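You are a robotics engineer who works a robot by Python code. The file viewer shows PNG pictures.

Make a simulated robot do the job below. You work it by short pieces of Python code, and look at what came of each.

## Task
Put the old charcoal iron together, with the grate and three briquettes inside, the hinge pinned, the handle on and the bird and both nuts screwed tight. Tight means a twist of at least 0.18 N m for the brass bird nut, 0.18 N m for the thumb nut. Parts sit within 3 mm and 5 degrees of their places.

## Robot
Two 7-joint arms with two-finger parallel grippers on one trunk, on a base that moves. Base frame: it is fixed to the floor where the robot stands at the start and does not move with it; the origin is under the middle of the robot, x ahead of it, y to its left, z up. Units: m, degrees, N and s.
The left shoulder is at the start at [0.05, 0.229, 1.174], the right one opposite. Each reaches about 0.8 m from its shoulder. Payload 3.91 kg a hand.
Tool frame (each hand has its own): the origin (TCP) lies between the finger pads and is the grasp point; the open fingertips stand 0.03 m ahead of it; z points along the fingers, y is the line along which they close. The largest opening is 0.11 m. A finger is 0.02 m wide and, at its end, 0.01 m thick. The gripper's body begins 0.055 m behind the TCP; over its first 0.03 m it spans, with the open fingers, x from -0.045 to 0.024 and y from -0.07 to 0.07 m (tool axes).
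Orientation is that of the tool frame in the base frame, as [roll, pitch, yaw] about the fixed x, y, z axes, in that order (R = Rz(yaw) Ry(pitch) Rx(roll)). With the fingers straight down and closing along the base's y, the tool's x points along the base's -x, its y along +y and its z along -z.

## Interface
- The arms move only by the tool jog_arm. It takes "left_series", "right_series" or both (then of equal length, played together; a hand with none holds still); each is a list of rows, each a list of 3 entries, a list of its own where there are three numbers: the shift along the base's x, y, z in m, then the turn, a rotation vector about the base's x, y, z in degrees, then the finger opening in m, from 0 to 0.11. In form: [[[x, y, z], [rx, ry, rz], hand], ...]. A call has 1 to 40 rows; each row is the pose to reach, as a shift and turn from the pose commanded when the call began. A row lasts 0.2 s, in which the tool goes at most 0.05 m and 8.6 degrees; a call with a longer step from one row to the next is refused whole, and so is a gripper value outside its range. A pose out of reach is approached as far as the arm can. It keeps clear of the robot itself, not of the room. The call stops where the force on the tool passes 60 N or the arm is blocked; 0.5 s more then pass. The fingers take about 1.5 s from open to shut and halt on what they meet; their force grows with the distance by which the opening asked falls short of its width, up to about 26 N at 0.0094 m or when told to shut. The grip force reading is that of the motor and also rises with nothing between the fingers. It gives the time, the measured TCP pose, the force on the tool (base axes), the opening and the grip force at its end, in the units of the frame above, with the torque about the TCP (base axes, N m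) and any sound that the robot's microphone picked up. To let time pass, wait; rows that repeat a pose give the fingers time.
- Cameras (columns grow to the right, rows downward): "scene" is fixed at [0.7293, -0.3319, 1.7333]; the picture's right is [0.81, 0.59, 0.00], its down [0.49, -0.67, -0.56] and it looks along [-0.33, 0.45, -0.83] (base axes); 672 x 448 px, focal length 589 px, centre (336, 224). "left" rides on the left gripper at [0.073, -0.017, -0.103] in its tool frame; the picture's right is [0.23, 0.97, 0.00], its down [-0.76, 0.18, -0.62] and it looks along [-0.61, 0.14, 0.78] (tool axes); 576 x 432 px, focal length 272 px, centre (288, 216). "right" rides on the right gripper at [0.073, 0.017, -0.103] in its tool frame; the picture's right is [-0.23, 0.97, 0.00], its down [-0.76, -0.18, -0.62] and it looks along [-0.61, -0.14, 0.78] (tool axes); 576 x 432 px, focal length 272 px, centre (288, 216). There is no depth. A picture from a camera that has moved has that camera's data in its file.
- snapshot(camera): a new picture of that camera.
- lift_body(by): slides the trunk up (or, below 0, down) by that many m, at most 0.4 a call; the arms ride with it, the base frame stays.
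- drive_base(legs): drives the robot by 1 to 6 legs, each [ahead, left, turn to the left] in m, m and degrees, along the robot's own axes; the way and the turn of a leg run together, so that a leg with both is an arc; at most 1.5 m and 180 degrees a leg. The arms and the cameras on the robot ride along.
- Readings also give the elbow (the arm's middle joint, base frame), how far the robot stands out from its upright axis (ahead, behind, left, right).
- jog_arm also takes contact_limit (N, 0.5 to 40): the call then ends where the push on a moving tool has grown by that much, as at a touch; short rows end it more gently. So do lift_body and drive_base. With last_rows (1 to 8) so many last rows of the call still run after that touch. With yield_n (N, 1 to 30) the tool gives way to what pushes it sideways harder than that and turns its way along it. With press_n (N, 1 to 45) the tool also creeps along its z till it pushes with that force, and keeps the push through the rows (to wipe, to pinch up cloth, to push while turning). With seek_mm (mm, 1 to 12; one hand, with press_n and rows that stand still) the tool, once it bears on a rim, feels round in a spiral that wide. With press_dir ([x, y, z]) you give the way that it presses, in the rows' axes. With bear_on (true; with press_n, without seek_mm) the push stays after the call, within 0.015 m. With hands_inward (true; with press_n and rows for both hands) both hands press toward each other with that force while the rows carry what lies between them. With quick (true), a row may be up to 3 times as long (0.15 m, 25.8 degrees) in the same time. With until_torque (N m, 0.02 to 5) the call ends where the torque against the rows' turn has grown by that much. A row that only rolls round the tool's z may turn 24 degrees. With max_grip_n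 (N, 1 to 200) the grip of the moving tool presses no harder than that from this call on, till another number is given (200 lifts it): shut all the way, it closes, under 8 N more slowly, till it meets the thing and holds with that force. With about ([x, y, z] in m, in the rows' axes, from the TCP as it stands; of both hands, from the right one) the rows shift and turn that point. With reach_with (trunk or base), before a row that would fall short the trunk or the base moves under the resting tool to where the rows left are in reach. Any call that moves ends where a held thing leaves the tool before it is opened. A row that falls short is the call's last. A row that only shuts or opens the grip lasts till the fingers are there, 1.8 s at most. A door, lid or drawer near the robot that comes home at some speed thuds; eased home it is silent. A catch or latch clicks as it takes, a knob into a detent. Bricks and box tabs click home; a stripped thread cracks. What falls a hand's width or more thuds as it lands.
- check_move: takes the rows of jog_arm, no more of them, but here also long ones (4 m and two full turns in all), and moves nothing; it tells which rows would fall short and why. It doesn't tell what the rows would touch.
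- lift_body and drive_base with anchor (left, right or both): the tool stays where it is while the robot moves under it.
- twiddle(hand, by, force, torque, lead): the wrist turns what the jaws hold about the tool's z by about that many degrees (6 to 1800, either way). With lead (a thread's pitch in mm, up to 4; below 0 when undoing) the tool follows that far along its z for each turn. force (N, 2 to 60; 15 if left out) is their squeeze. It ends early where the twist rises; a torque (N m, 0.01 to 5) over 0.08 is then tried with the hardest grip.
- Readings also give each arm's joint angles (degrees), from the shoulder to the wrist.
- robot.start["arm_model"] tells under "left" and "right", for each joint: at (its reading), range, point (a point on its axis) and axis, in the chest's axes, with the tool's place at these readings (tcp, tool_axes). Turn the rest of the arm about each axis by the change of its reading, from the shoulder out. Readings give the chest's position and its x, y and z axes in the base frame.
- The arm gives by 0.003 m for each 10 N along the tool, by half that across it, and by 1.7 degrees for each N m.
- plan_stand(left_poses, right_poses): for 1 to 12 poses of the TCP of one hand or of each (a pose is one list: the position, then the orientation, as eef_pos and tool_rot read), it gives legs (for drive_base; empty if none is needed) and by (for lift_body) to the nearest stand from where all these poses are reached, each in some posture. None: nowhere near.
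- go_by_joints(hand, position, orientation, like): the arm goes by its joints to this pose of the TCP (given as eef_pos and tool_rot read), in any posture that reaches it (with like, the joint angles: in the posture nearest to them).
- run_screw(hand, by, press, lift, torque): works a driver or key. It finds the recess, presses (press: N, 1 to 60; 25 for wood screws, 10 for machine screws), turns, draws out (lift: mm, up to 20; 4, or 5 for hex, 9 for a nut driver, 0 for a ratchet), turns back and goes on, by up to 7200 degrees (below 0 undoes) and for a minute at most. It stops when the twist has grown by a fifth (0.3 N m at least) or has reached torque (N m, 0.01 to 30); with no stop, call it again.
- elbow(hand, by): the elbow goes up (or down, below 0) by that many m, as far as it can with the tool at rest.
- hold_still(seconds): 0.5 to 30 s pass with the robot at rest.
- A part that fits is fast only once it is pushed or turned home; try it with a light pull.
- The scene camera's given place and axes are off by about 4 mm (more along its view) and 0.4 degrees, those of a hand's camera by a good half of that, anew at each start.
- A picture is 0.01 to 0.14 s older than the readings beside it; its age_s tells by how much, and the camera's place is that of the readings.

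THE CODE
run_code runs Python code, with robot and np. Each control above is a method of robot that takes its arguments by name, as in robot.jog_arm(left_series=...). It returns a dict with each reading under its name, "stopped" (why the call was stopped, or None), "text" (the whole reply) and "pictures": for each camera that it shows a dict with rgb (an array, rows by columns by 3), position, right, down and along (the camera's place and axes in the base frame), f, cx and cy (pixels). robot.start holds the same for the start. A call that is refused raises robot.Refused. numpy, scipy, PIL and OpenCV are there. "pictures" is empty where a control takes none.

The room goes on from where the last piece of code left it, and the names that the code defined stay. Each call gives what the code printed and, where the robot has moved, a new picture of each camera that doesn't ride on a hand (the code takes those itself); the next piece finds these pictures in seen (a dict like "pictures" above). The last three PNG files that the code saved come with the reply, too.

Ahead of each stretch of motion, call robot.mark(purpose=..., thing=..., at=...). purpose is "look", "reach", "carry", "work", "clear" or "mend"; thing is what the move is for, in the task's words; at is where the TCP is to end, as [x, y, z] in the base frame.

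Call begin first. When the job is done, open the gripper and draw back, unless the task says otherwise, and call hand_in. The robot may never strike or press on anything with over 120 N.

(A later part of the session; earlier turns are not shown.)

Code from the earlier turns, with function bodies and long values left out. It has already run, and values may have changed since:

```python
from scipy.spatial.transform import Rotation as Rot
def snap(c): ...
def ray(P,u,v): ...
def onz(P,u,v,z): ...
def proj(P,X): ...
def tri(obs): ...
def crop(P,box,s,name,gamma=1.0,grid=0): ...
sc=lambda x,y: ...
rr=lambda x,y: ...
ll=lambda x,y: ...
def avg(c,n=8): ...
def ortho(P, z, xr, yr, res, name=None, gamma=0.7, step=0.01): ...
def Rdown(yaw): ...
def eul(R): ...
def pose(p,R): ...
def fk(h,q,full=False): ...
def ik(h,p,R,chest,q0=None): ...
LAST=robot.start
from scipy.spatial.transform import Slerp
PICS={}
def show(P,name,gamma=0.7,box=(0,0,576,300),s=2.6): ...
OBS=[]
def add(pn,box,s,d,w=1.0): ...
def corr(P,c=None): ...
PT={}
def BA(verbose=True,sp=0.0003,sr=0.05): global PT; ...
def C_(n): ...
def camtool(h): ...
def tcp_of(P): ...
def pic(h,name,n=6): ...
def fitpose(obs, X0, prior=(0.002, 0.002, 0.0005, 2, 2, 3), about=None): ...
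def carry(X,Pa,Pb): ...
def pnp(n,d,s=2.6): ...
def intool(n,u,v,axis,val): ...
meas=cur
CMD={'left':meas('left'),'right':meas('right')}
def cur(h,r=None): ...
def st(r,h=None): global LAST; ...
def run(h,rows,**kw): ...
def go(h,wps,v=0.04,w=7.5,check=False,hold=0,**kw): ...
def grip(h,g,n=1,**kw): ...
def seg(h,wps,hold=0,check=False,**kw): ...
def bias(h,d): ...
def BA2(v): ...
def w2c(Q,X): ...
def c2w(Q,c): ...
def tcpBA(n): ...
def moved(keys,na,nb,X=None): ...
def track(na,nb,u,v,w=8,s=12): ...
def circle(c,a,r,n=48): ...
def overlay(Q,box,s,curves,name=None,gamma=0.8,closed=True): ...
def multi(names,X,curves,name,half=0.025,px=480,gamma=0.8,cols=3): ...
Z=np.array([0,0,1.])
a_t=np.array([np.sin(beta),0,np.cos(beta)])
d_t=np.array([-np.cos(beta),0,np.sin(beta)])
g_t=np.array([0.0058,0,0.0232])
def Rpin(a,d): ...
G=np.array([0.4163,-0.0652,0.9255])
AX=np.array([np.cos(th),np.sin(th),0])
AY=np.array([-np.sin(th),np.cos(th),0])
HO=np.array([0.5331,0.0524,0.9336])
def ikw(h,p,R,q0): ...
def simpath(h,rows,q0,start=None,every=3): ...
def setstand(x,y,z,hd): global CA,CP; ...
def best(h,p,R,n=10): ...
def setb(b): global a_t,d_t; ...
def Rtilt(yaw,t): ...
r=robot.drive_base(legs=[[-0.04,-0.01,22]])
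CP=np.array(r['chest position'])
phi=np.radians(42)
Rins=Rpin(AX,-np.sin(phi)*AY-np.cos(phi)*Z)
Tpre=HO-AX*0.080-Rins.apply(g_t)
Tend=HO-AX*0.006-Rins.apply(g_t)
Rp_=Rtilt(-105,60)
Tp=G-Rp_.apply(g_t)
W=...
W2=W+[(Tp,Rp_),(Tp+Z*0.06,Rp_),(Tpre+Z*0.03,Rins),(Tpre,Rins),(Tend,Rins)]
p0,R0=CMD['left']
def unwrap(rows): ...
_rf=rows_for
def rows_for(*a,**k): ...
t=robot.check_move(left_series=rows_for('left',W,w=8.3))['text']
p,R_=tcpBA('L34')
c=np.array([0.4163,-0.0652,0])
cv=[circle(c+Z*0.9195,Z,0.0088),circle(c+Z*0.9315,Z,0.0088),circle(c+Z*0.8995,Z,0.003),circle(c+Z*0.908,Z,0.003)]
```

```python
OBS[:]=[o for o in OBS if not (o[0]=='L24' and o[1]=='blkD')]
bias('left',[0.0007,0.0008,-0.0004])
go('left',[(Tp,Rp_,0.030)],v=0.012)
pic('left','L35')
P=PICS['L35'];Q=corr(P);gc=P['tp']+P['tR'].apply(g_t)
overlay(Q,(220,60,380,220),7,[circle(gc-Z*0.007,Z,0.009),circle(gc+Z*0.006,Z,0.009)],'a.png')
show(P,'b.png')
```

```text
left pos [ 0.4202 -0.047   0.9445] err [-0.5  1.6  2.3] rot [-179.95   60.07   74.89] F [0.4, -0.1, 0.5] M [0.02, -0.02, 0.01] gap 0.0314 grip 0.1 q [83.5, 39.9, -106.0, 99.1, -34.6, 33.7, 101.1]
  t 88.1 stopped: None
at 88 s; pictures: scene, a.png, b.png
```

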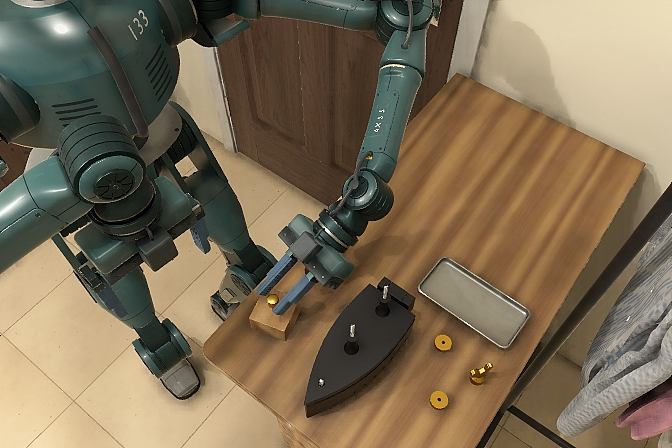

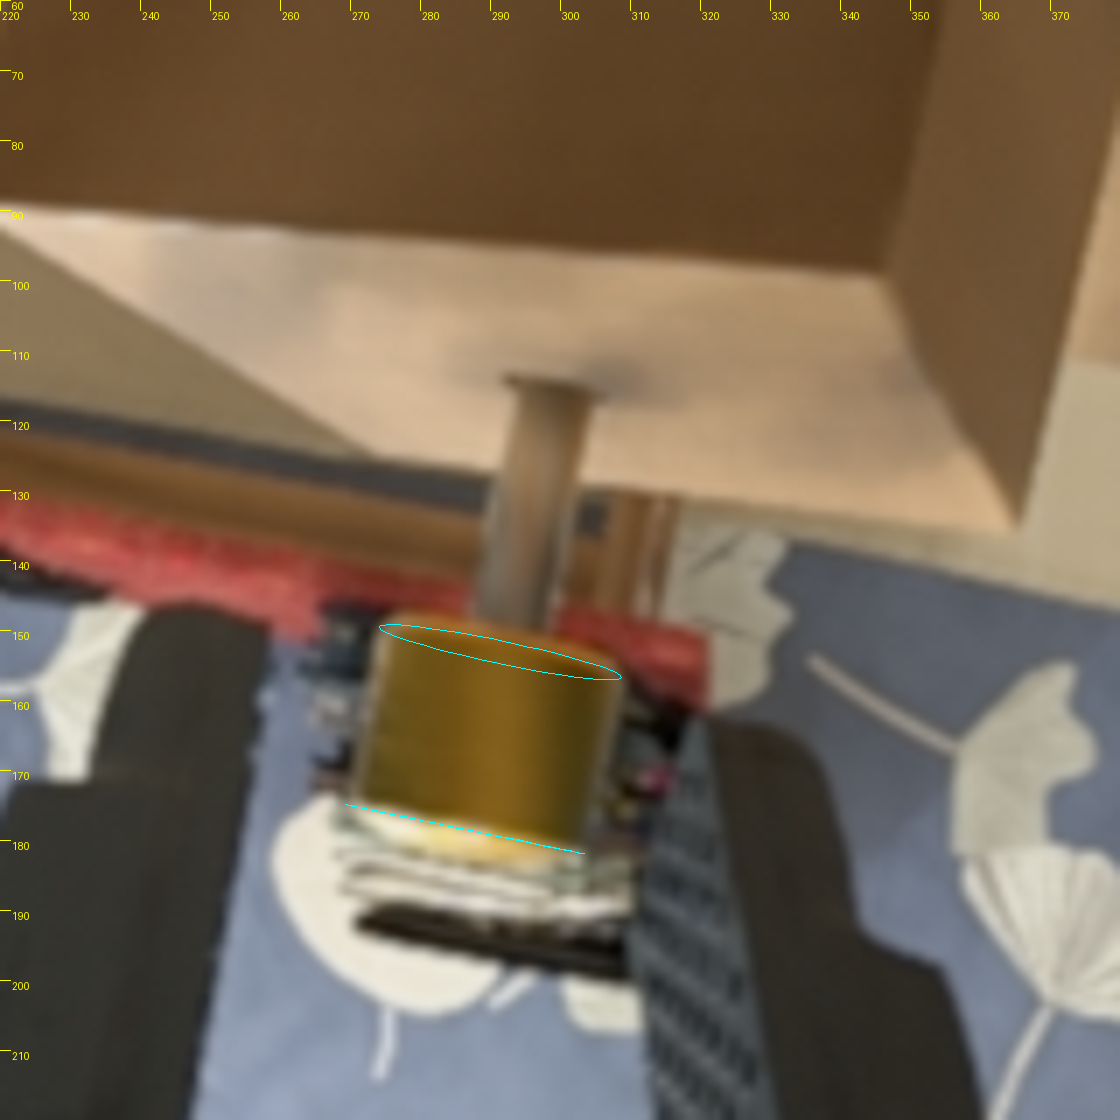

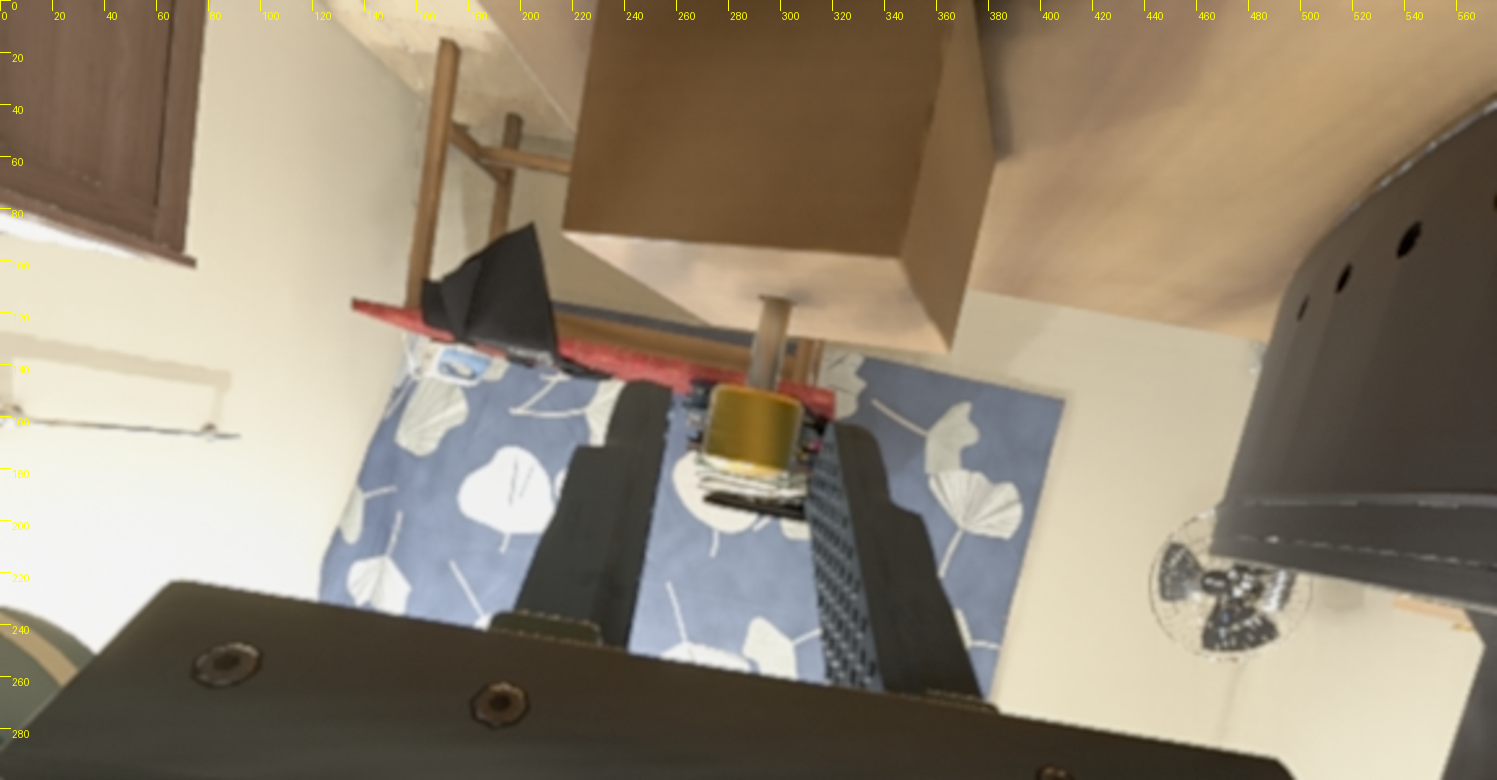

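```python
add('L35',(220,60),7,{'blkC':(884,275),'blkB':(1019,529),'blkA':(378,457)});add('L35',(0,0),2.6,{'blkD':(562,231)})
BA2(['blkA','blkB','blkC','blkD'])
p,R_=tcpBA('L35');print(p,CMD['left'][0],R_.inv().apply(G-p),g_t)
Q=corr(pic('scene','S35'))
overlay(Q,(250,265,310,325),16,[np.array([p+R_.apply([x,s*0.0157,z]) for x,z in ((.0096,.0295),(-.0096,.0295),(-.0096,0),(.0096,0))]) for s in (1,-1)]+[circle(G+Z*0.006,Z,0.009)],'a.png')
```

```text
rms 0.3068641416992311 fg [-0.0005  0.0005 -0.0012] fres [ 0.3  0.   0.9  0.1 -0.2  0.7 -0.2  0.2 -0.3 -0.7 -0.1 -0.3  0.1 -0.2 -0.1  0.  -0.3  0.2  0.4  0.3 -0.9 -0.1 -0.3  0. ]
left [0.5  1.12 1.43] [-0.03  0.21 -0.13] sd [0.18 0.48 0.52] [0.05 0.06 0.06]
right [1.07 2.43 2.08] [-0.2   0.04  0.16] sd [1.13 1.37 1.34] [0.17 0.14 0.13]
scene [-1.64 -2.78  2.64] [-0.35 -0.05 -0.13] sd [1.79 1.99 1.42] [0.12 0.11 0.08]
  out ('L2', 'l1bi') [-0.3 -1.2]
  out ('L2', 'l2fi') [-1.  -0.8]
  out ('L1', 'ci3') [-1.1 -0. ]
  out ('S0', 'l2fi') [ 0.1 -0.9]
  out ('R0', 'b1') [-1.1  0.4]
  out ('L6', 'ci1') [-1.2  0.1]
  out ('L9', 'l2fi') [-0.5  1.7]
  out ('L10', 'ci2') [ 0.2 -1.1]
  out ('L9', 'q1') [-0.4  1. ]
  out ('L12', 'blkC') [-1.  -0.1]
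  out ('L16', 'pin') [-0.2 -1.2]
  out ('L1', 'hole1o') [ 1.6 -0.5]
blkA [ 0.3952 -0.1013  0.9005]
blkB [ 0.4527 -0.0861  0.9   ]
blkC [ 0.4372 -0.0292  0.9001]
blkD [ 0.3799 -0.044   0.9002]
[ 0.4205 -0.047   0.9432] [ 0.4207 -0.0486  0.9421] [0.006  0.0007 0.025 ] [0.0058 0.     0.0232]
at 88 s; pictures: a.png
```

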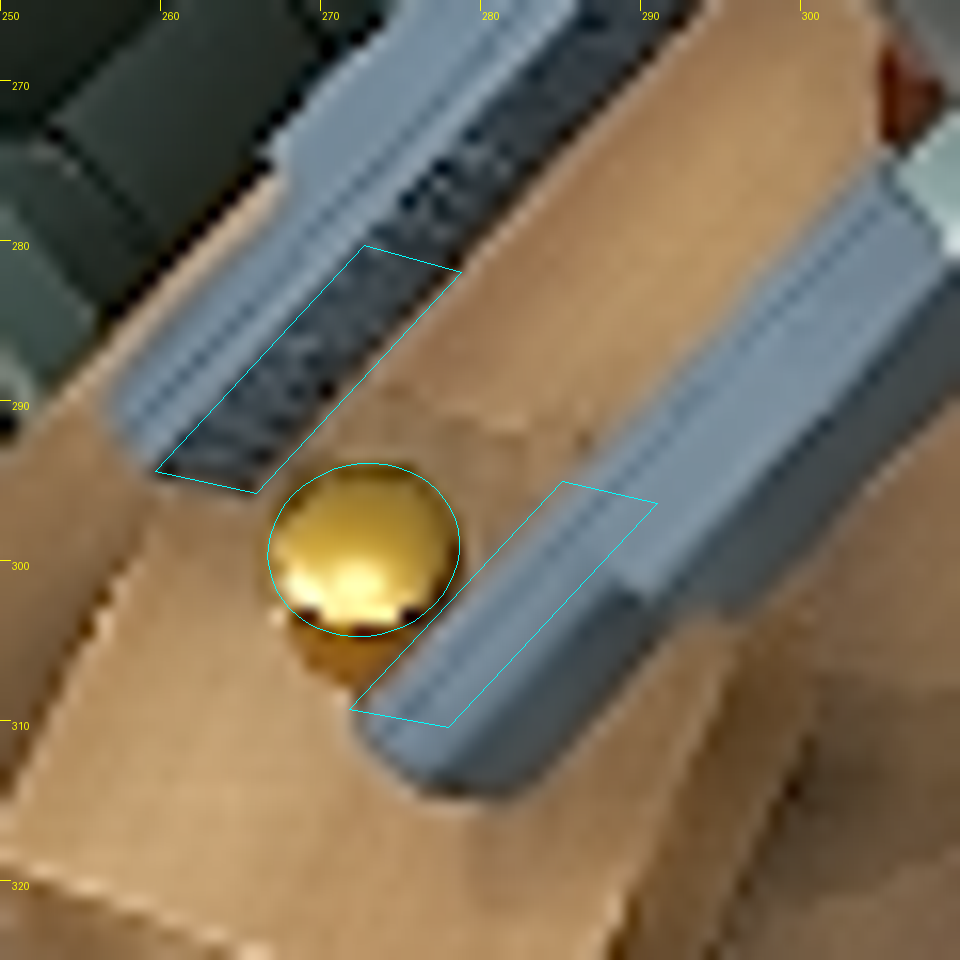

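```python
d=Rp_.apply([0,0.0003,0.0018]).tolist()
r=run('left',[[d,[0,0,0],0.026],[d,[0,0,0],0.0],[d,[0,0,0],0.0]])
crop(pic('left','L36'),(220,60,380,220),7,'a.png',0.8,10)
assert r['left_gripper_force']>20 and 0.016<r['left_finger_gap']<0.02
robot.mark(purpose='carry',thing='hinge pin',at=Tend.tolist())
p=CMD['left'][0]
r=seg('left',[(p+Z*0.008,None,0.004),(p+Z*0.056,None,0.012)])
show(pic('left','L37'),'b.png')
crop(PICS['L37'],(240,10,360,200),6,'c.png',0.8,10)
```

```text
left pos [ 0.4214 -0.0491  0.9418] err [0.8 1.  0.6] rot [-179.83   59.98   75.03] F [-1.2, 0.1, 2.1] M [0.0, 0.01, -0.04] gap 0.0167 grip 25.8 q [83.4, 39.6, -105.9, 98.8, -34.6, 33.6, 101.1]
  t 89.0 stopped: None
  > left_mean force: [-0.11, -0.08, 0.98]
  > right_mean force: [-0.16, -0.02, 0.18]
left pos [ 0.4208 -0.0493  0.9996] err [0.2 0.8 2.4] rot [-179.87   59.91   74.96] F [0.7, 0.4, -0.3] M [-0.01, -0.01, 0.01] gap 0.0167 grip 26.1 q [91.4, 41.1, -105.9, 102.5, -33.8, 35.4, 107.8]
  t 90.6 stopped: None
at 91 s; pictures: scene, a.png, b.png, c.png
```

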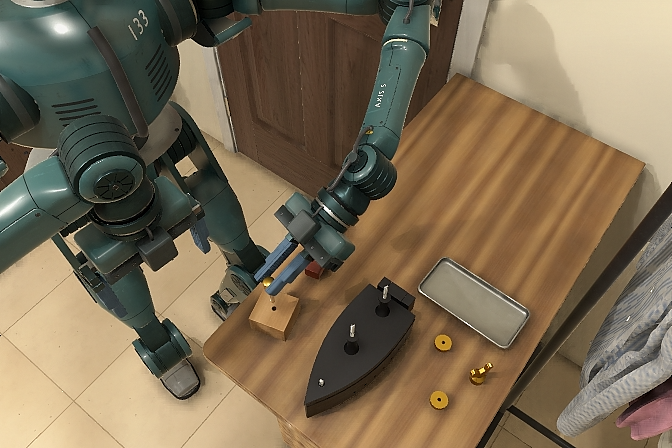

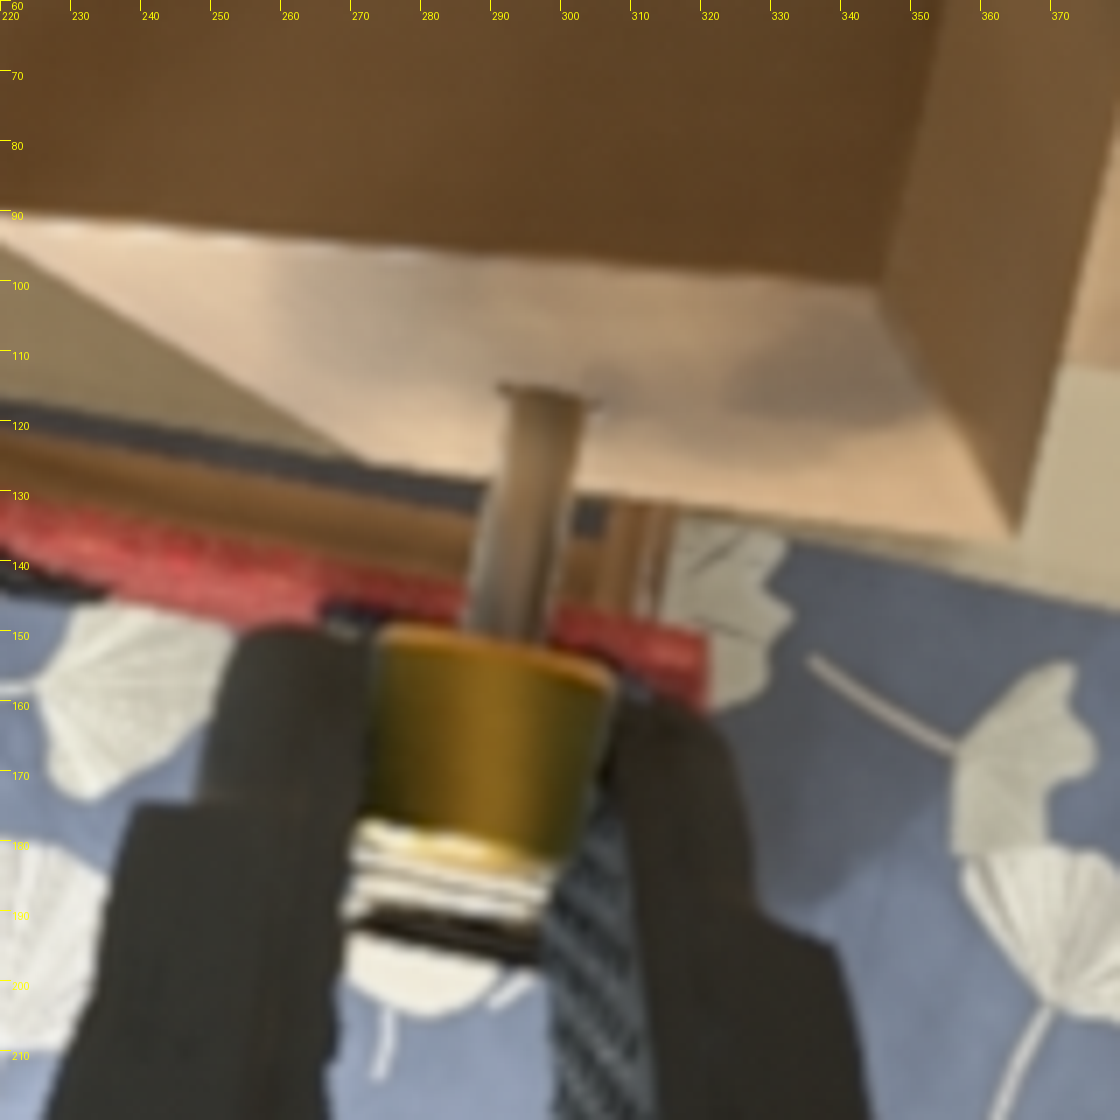

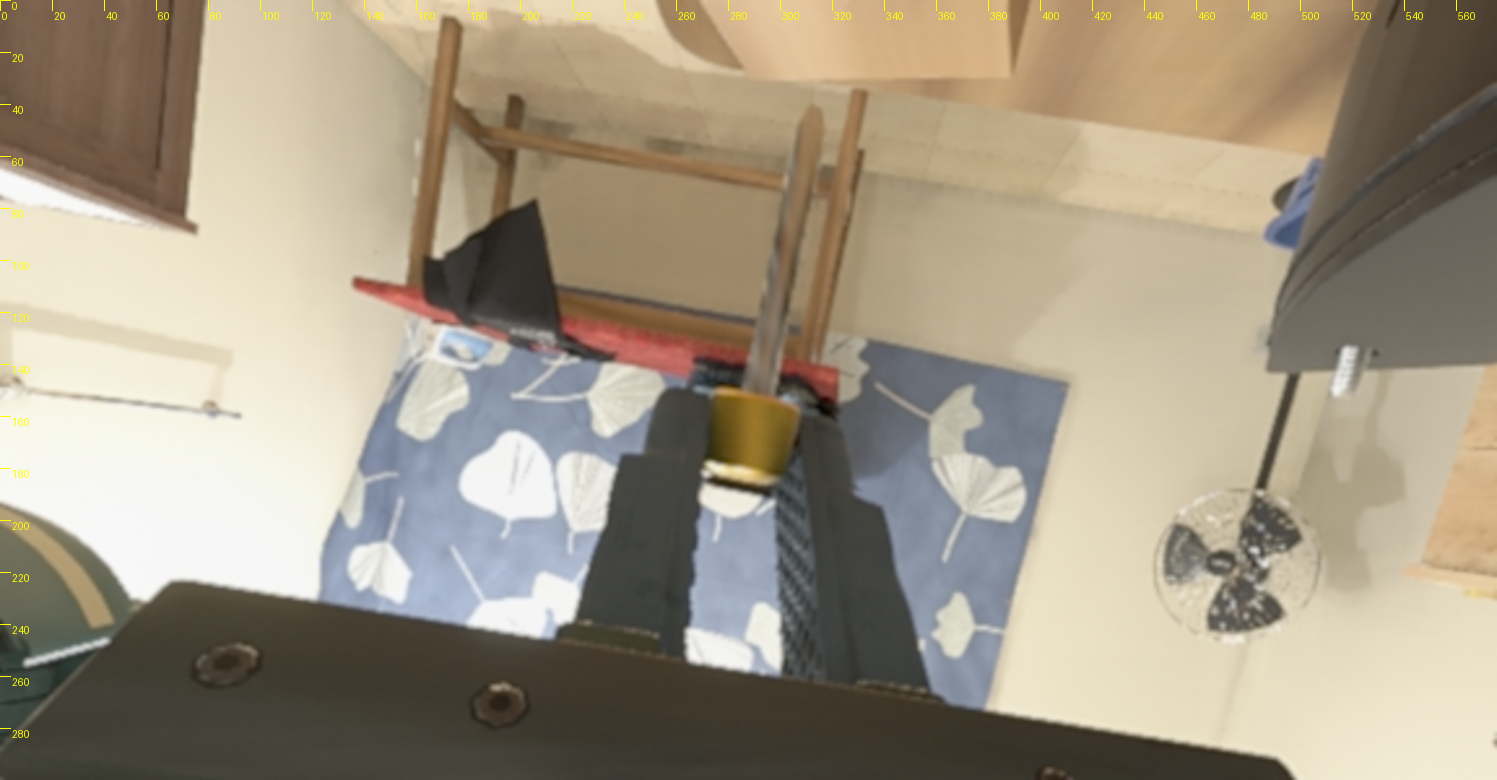

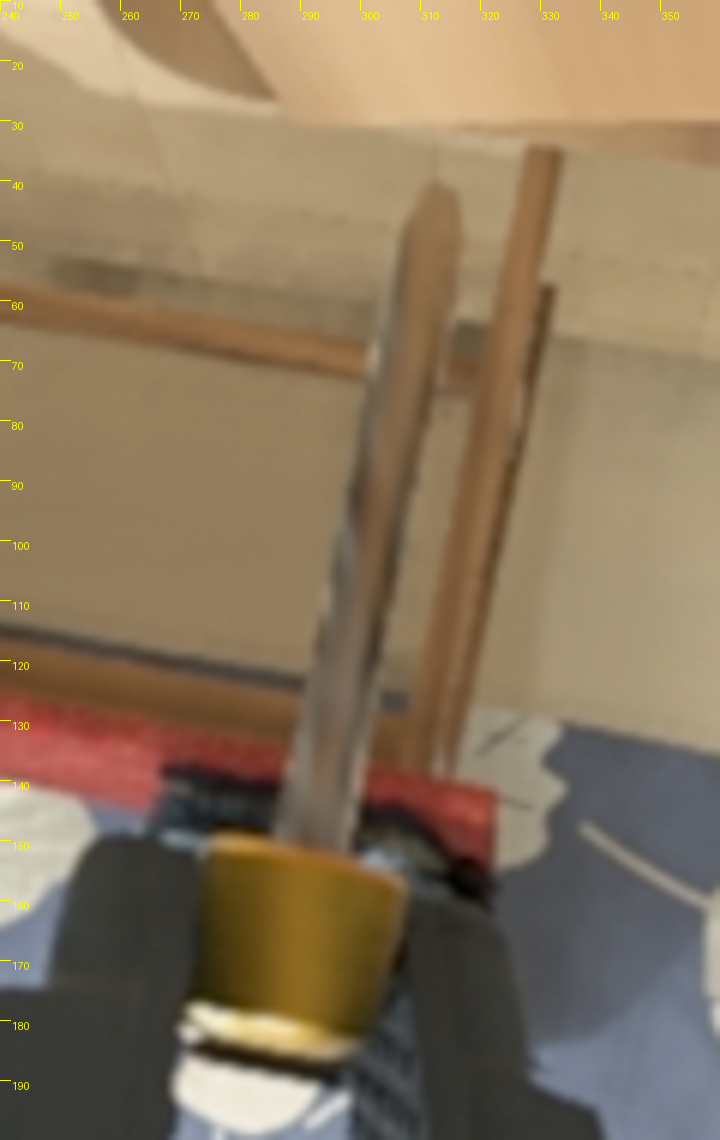

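```python
g1=np.array([0.0058,0,0.0232])
def tip_from(n,u,v):
    P=PICS[n];o,d=ray(corr(P),u,v);o=P['tR'].inv().apply(o-P['tp']);d=P['tR'].inv().apply(d)
    t=((g1-o)@d_t)/(d@d_t);X=o+t*d;return X,(X-g1)@a_t
tip_t,Lp_=tip_from('L37',312.8,41.7);print(tip_t,Lp_)
bias('left',[0,0.0005,0.001])
HO=np.array([0.5331,0.0524,0.9338])
Tpre=HO-AX*0.010-Rins.apply(tip_t)
p=CMD['left'][0];Rm=Slerp([0,1],Rot.concatenate([Rp_,Rins]))
W=[((p+Tpre)/2+Z*0.03,Rm(0.5)),(Tpre+Z*0.012-AX*0.006,Rins),(Tpre,Rins)]
t=robot.check_move(left_series=rows_for('left',W+[(Tpre+AX*0.07,Rins)],v=0.02,w=7))['text'];print(t)
if 'every row' in t:
    go('left',W,v=0.015,w=7)
    show(pic('left','L38'),'a.png',0.6)
    crop(PICS['L38'],(250,0,390,100),10,'b.png',0.6,10)
    crop(pic('scene','S38'),(320,235,420,325),12,'c.png',0.7,10)
```

```text
[ 0.0584 -0.0005  0.0536] 0.06077304784603531
every row is in reach
left pos [0.4453 0.0678 0.9477] err [-1.1  0.   0.8] rot [133.99 -21.67  18.34] F [0.0, 0.4, -0.8] M [0.03, -0.01, -0.02] gap 0.0167 grip 26.0 q [94.7, 59.6, -117.6, 128.5, -146.5, 31.1, 118.5]
  t 94.2 stopped: None
at 94 s; pictures: scene, a.png, b.png, c.png
```

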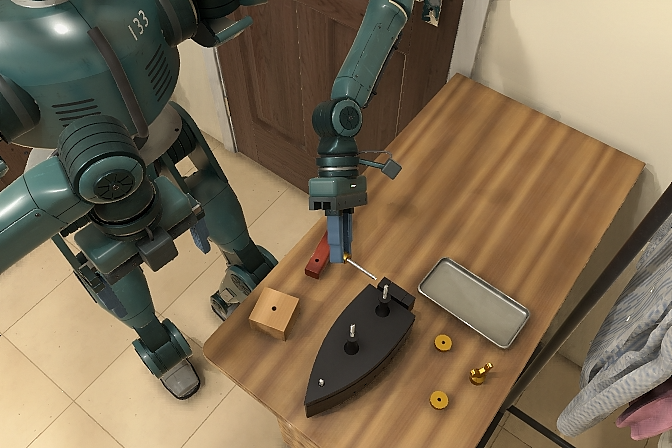

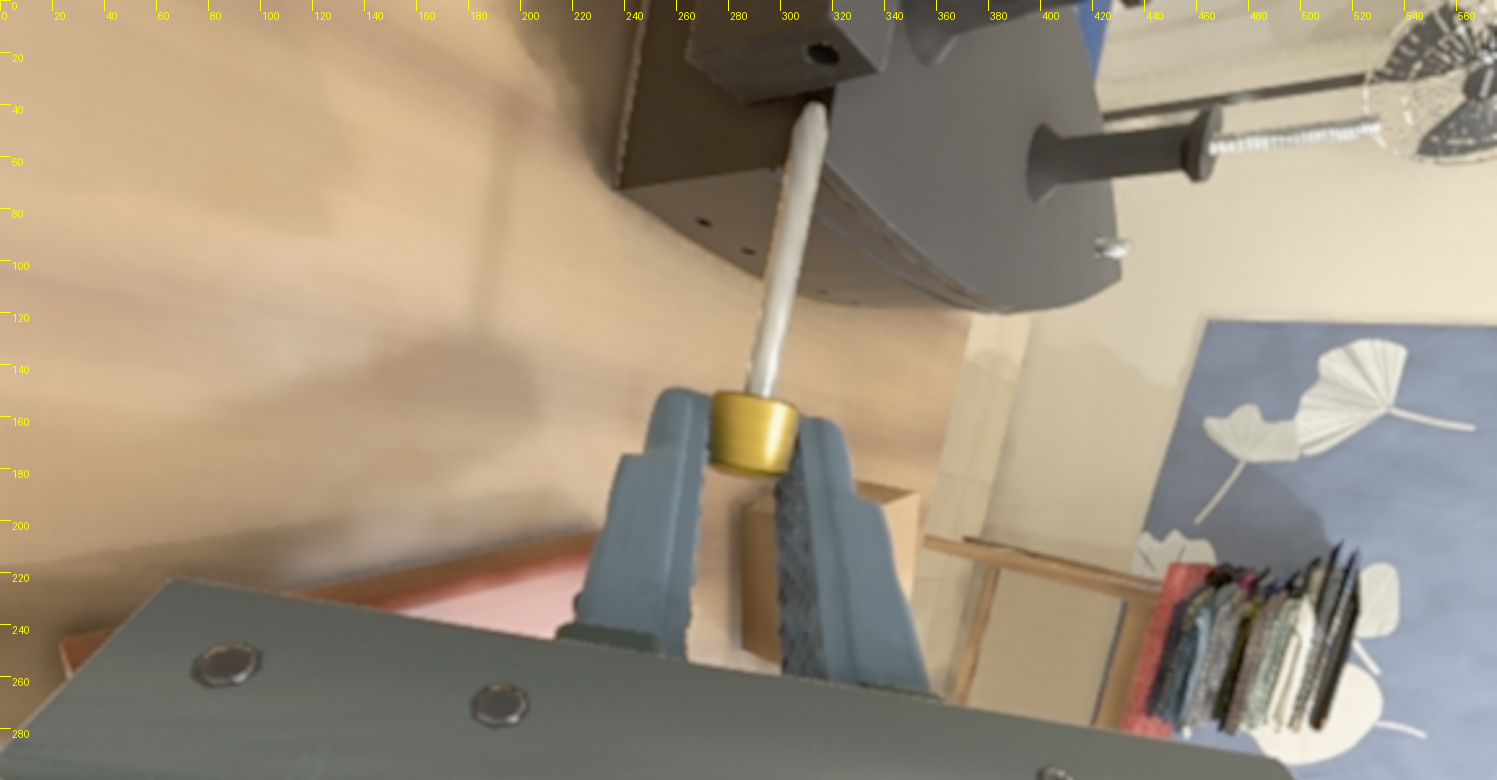

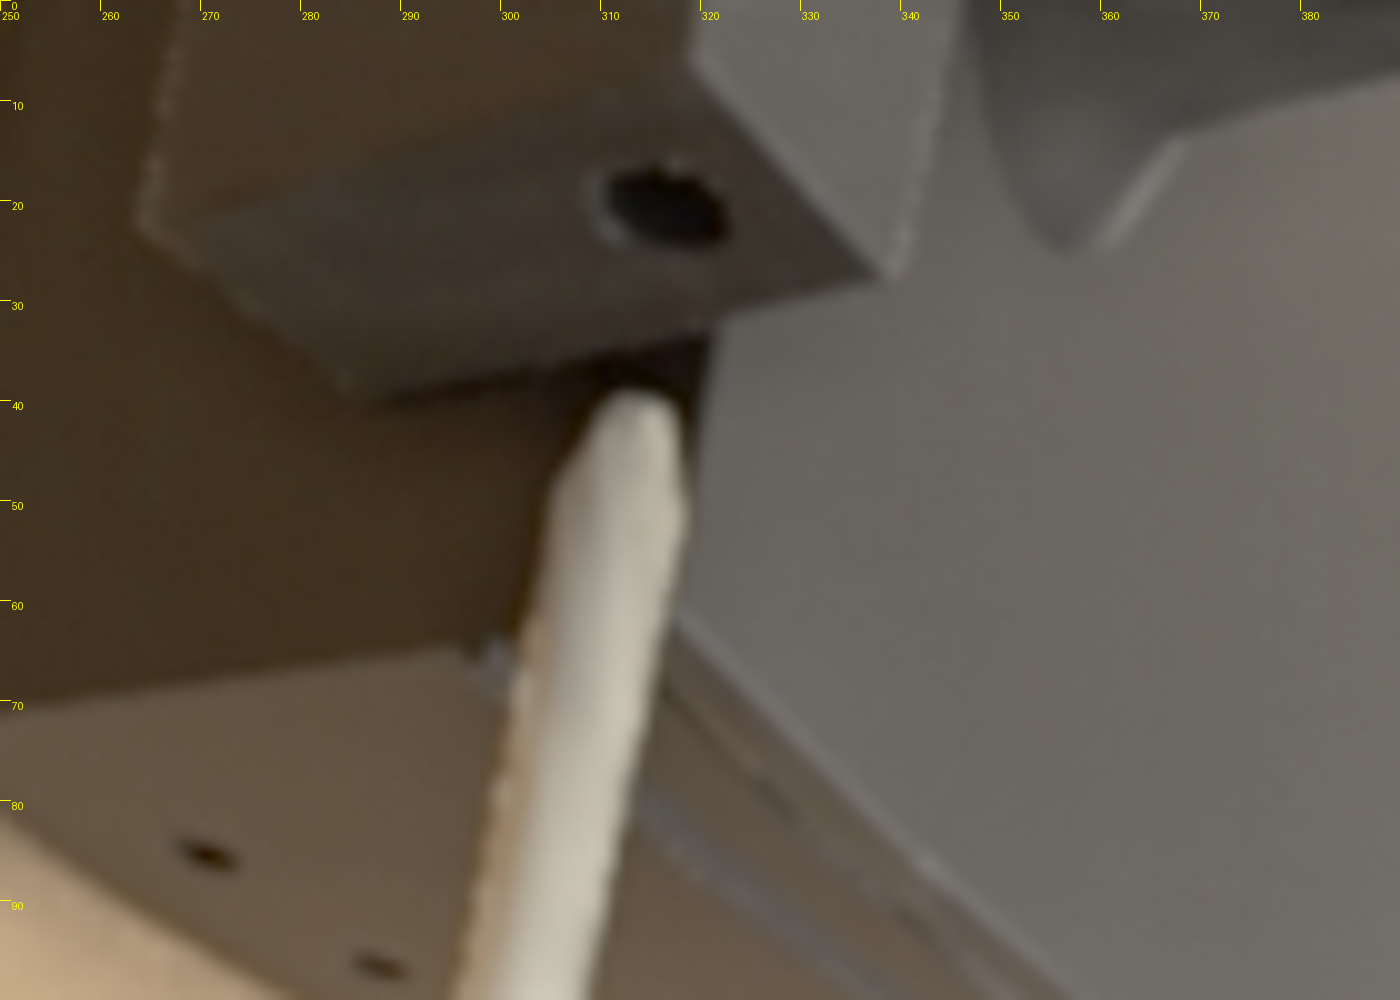

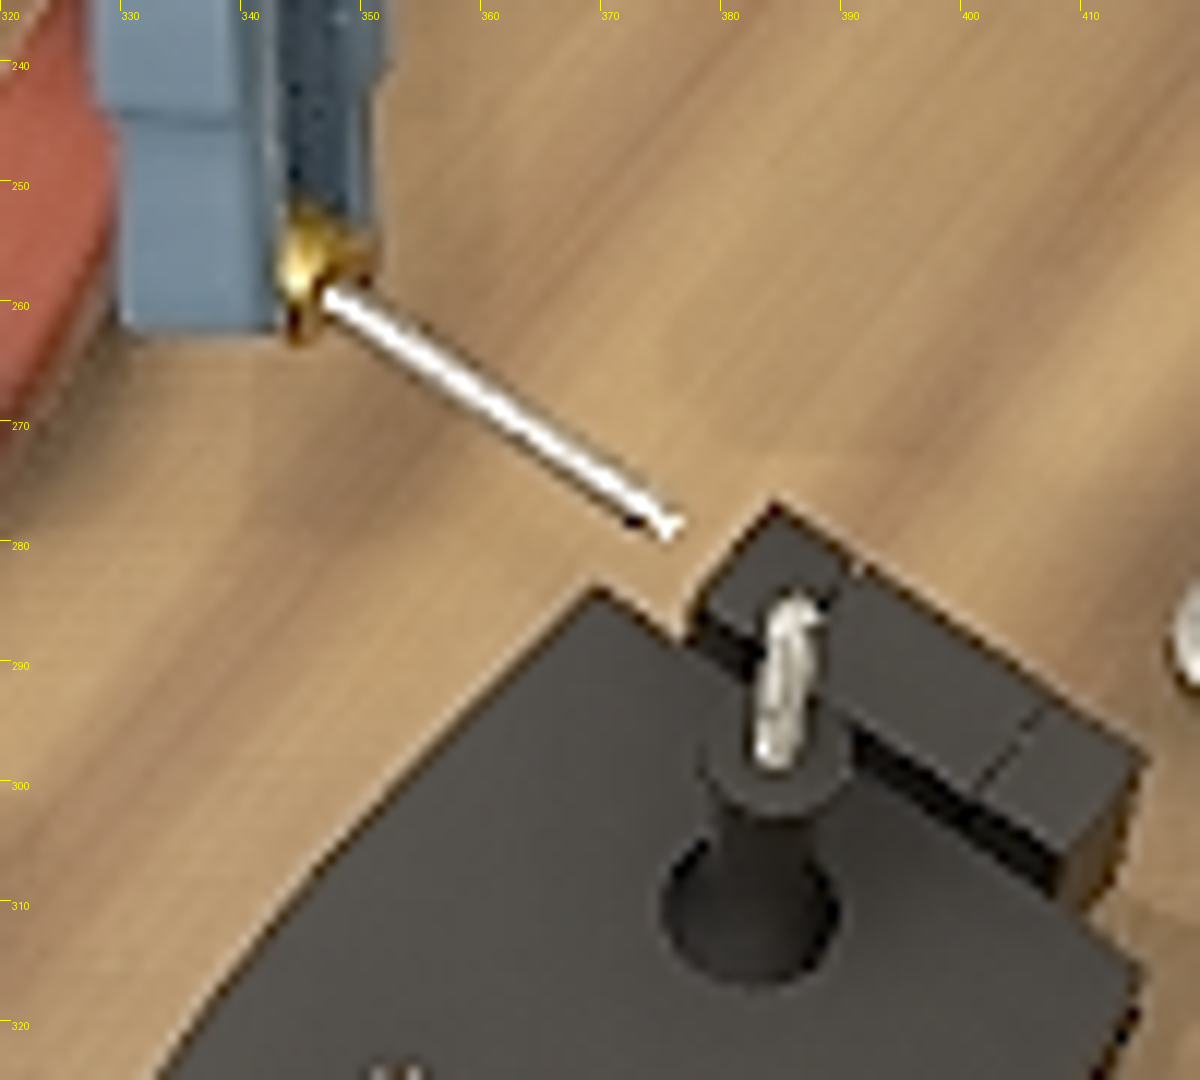

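```python
add('L38',(250,0),10,{'hole1o':(655,213),'l1bo':(688,66),'l1fo':(898,279)})
add('L38',(0,0),2.6,{'C1':(1212,146),'S1':(1379,127),'stud':(1128,249)})
add('S38',(320,235),12,{'Lc1':(598,582),'C2':(775,750)})
BA2(['hole1o','hole1i','l1bo','l1fo','S1','S2','C1','C2','stud'])
p,R_=tcpBA('L38');print(p,CMD['left'][0],(R_*Rins.inv()).as_rotvec(degrees=True))
tw,res=tri([(C_('L38'),313.5,41.5),(C_('S38'),320+679/12,235+533/12)]);print(tw,res)
tt,L_=tip_from('L38',313.5,41.5);tw2=p+R_.apply(tt);gw=p+R_.apply(g1)
HB=np.array([AX,AY,Z])
for nm,X in (('tri tip',tw),('model tip',tw2),('head',gw)): print(nm,(HB@(X-PT['hole1o'])*1000).round(1))
overlay(C_('S38'),(335,245,395,295),20,[np.array([PT['hole1o']-AX*0.07,PT['hole1o']]),tw2,gw],'a.png')
overlay(C_('L38'),(250,0,350,190),6,[np.array([PT['hole1o']-AX*0.08,PT['hole1o']]),tw2,gw,circle(PT['hole1o'],AX,0.0035)],'b.png')
```

```text
rms 0.3114801935267258 fg [-0.0005  0.0005 -0.0008] fres [ 0.3  0.   0.9  0.1 -0.2  0.7 -0.3  0.2 -0.3 -0.7 -0.1 -0.2  0.  -0.2 -0.1  0.  -0.3  0.2  0.4  0.4 -1.  -0.1 -0.3  0. ]
left [0.48 0.97 1.59] [-0.01  0.22 -0.14] sd [0.18 0.42 0.46] [0.05 0.06 0.06]
right [0.95 2.24 2.18] [-0.2   0.04  0.16] sd [1.13 1.34 1.34] [0.17 0.14 0.13]
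scene [-1.59 -3.29  2.48] [-0.39 -0.06 -0.13] sd [1.77 1.93 1.41] [0.11 0.11 0.08]
  out ('L2', 'l1bi') [-0.3 -1.2]
  out ('L2', 'l2fi') [-0.9 -0.8]
  out ('L1', 'ci3') [-1.2 -0. ]
  out ('S0', 'l2fi') [ 0.1 -0.9]
  out ('R0', 'b1') [-1.   0.4]
  out ('L6', 'ci1') [-1.2  0. ]
  out ('L9', 'l2fi') [-0.5  1.7]
  out ('L10', 'ci2') [ 0.2 -1.1]
  out ('L9', 'q1') [-0.3  1. ]
  out ('L12', 'blkC') [-1.  -0.1]
  out ('L16', 'pin') [-0.2 -1.1]
  out ('L1', 'hole1o') [ 1.6 -0.6]
  out ('L38', 'stud') [ 0.7 -1. ]
hole1o [0.533  0.0524 0.9338]
hole1i [0.5461 0.0519 0.9341]
l1bo [0.5335 0.0609 0.9417]
l1fo [0.5328 0.0433 0.9417]
S1 [ 0.5564 -0.0589  1.0098]
S2 [0.5608 0.0157 1.0085]
C1 [ 0.5563 -0.0589  0.9764]
C2 [0.5602 0.0161 0.9757]
stud [ 0.5529 -0.1253  0.9419]
[0.4464 0.0682 0.9485] [0.4464 0.0678 0.9469] [0.0064 0.1344 0.0946]
[0.5241 0.0528 0.9348] [array([-0.1, -1.2]), array([-0.3, -0. ])]
tri tip [-8.9 -0.   1.1]
model tip [-9.7  0.3  1.6]
head [-70.7   0.1   1.9]
at 94 s; pictures: a.png, b.png
```

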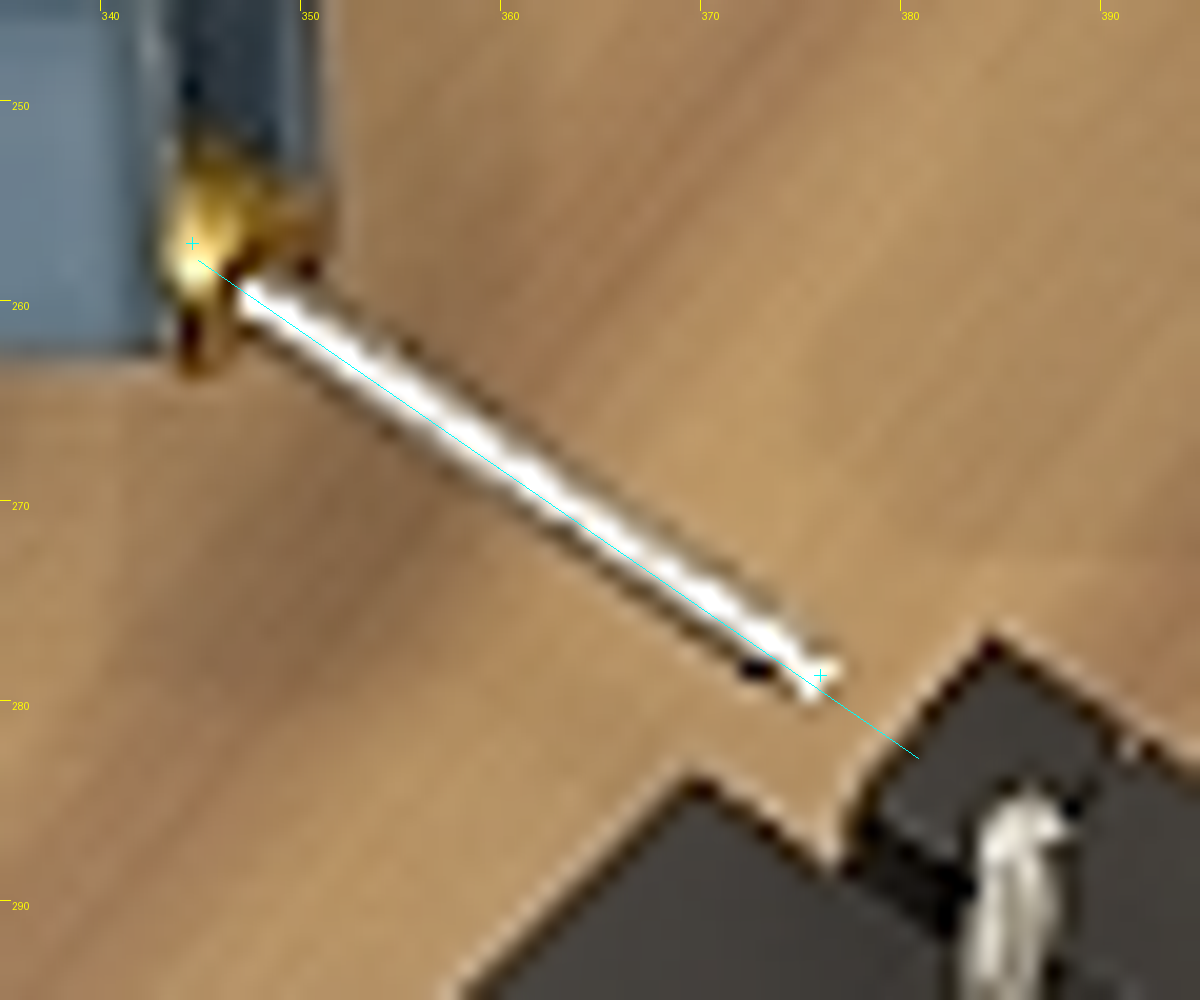

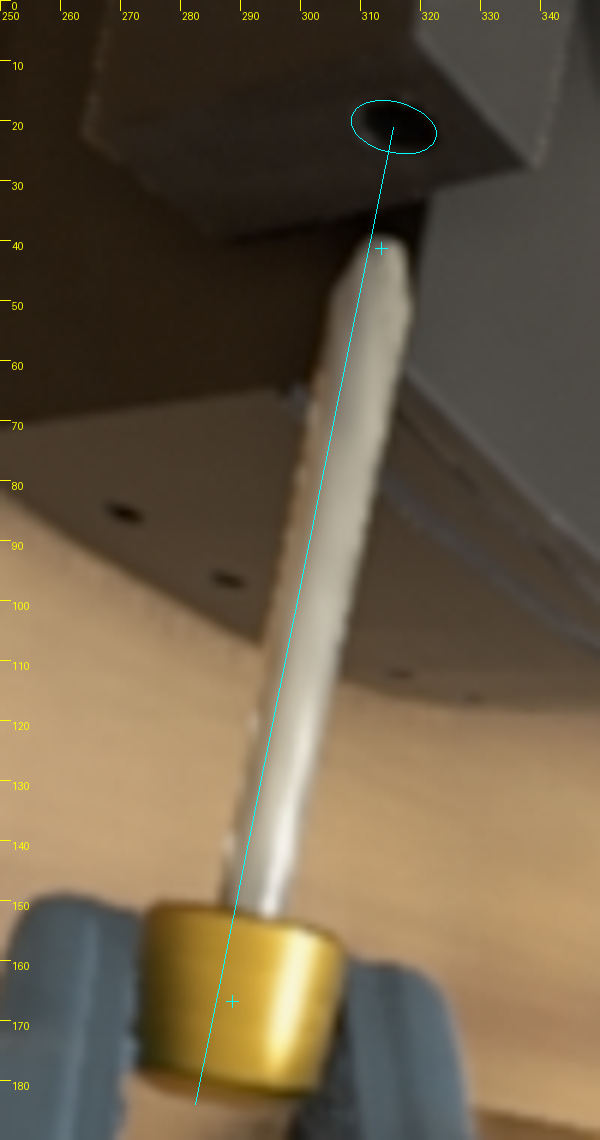

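```python
robot.mark(purpose='work',thing='hinge pin',at=(Tpre+AX*0.064).tolist())
P0=CMD['left'][0]+Z*-0.0012
r=seg('left',[(P0+AX*0.004,None,0.003),(P0+AX*0.018,None,0.002)],contact_limit=4)
pic('left','L39');pic('scene','S39')
crop(PICS['L39'],(250,0,390,190),6,'a.png',0.6,10)
show(PICS['L39'],'b.png',0.6)
overlay(C_('S39'),(335,245,395,295),16,[np.array([PT['hole1o']-AX*0.07,PT['hole1o']])],'c.png')
```

```text
left pos [0.4631 0.0658 0.9453] err [-1.2 -1.2 -0.4] rot [133.53 -22.03  18.37] F [-0.4, 0.7, 1.9] M [0.0, -0.1, 0.02] gap 0.0167 grip 25.5 q [94.6, 58.2, -117.6, 124.6, -144.6, 28.6, 116.4]
  t 96.3 stopped: None
at 96 s; pictures: scene, a.png, b.png, c.png
```

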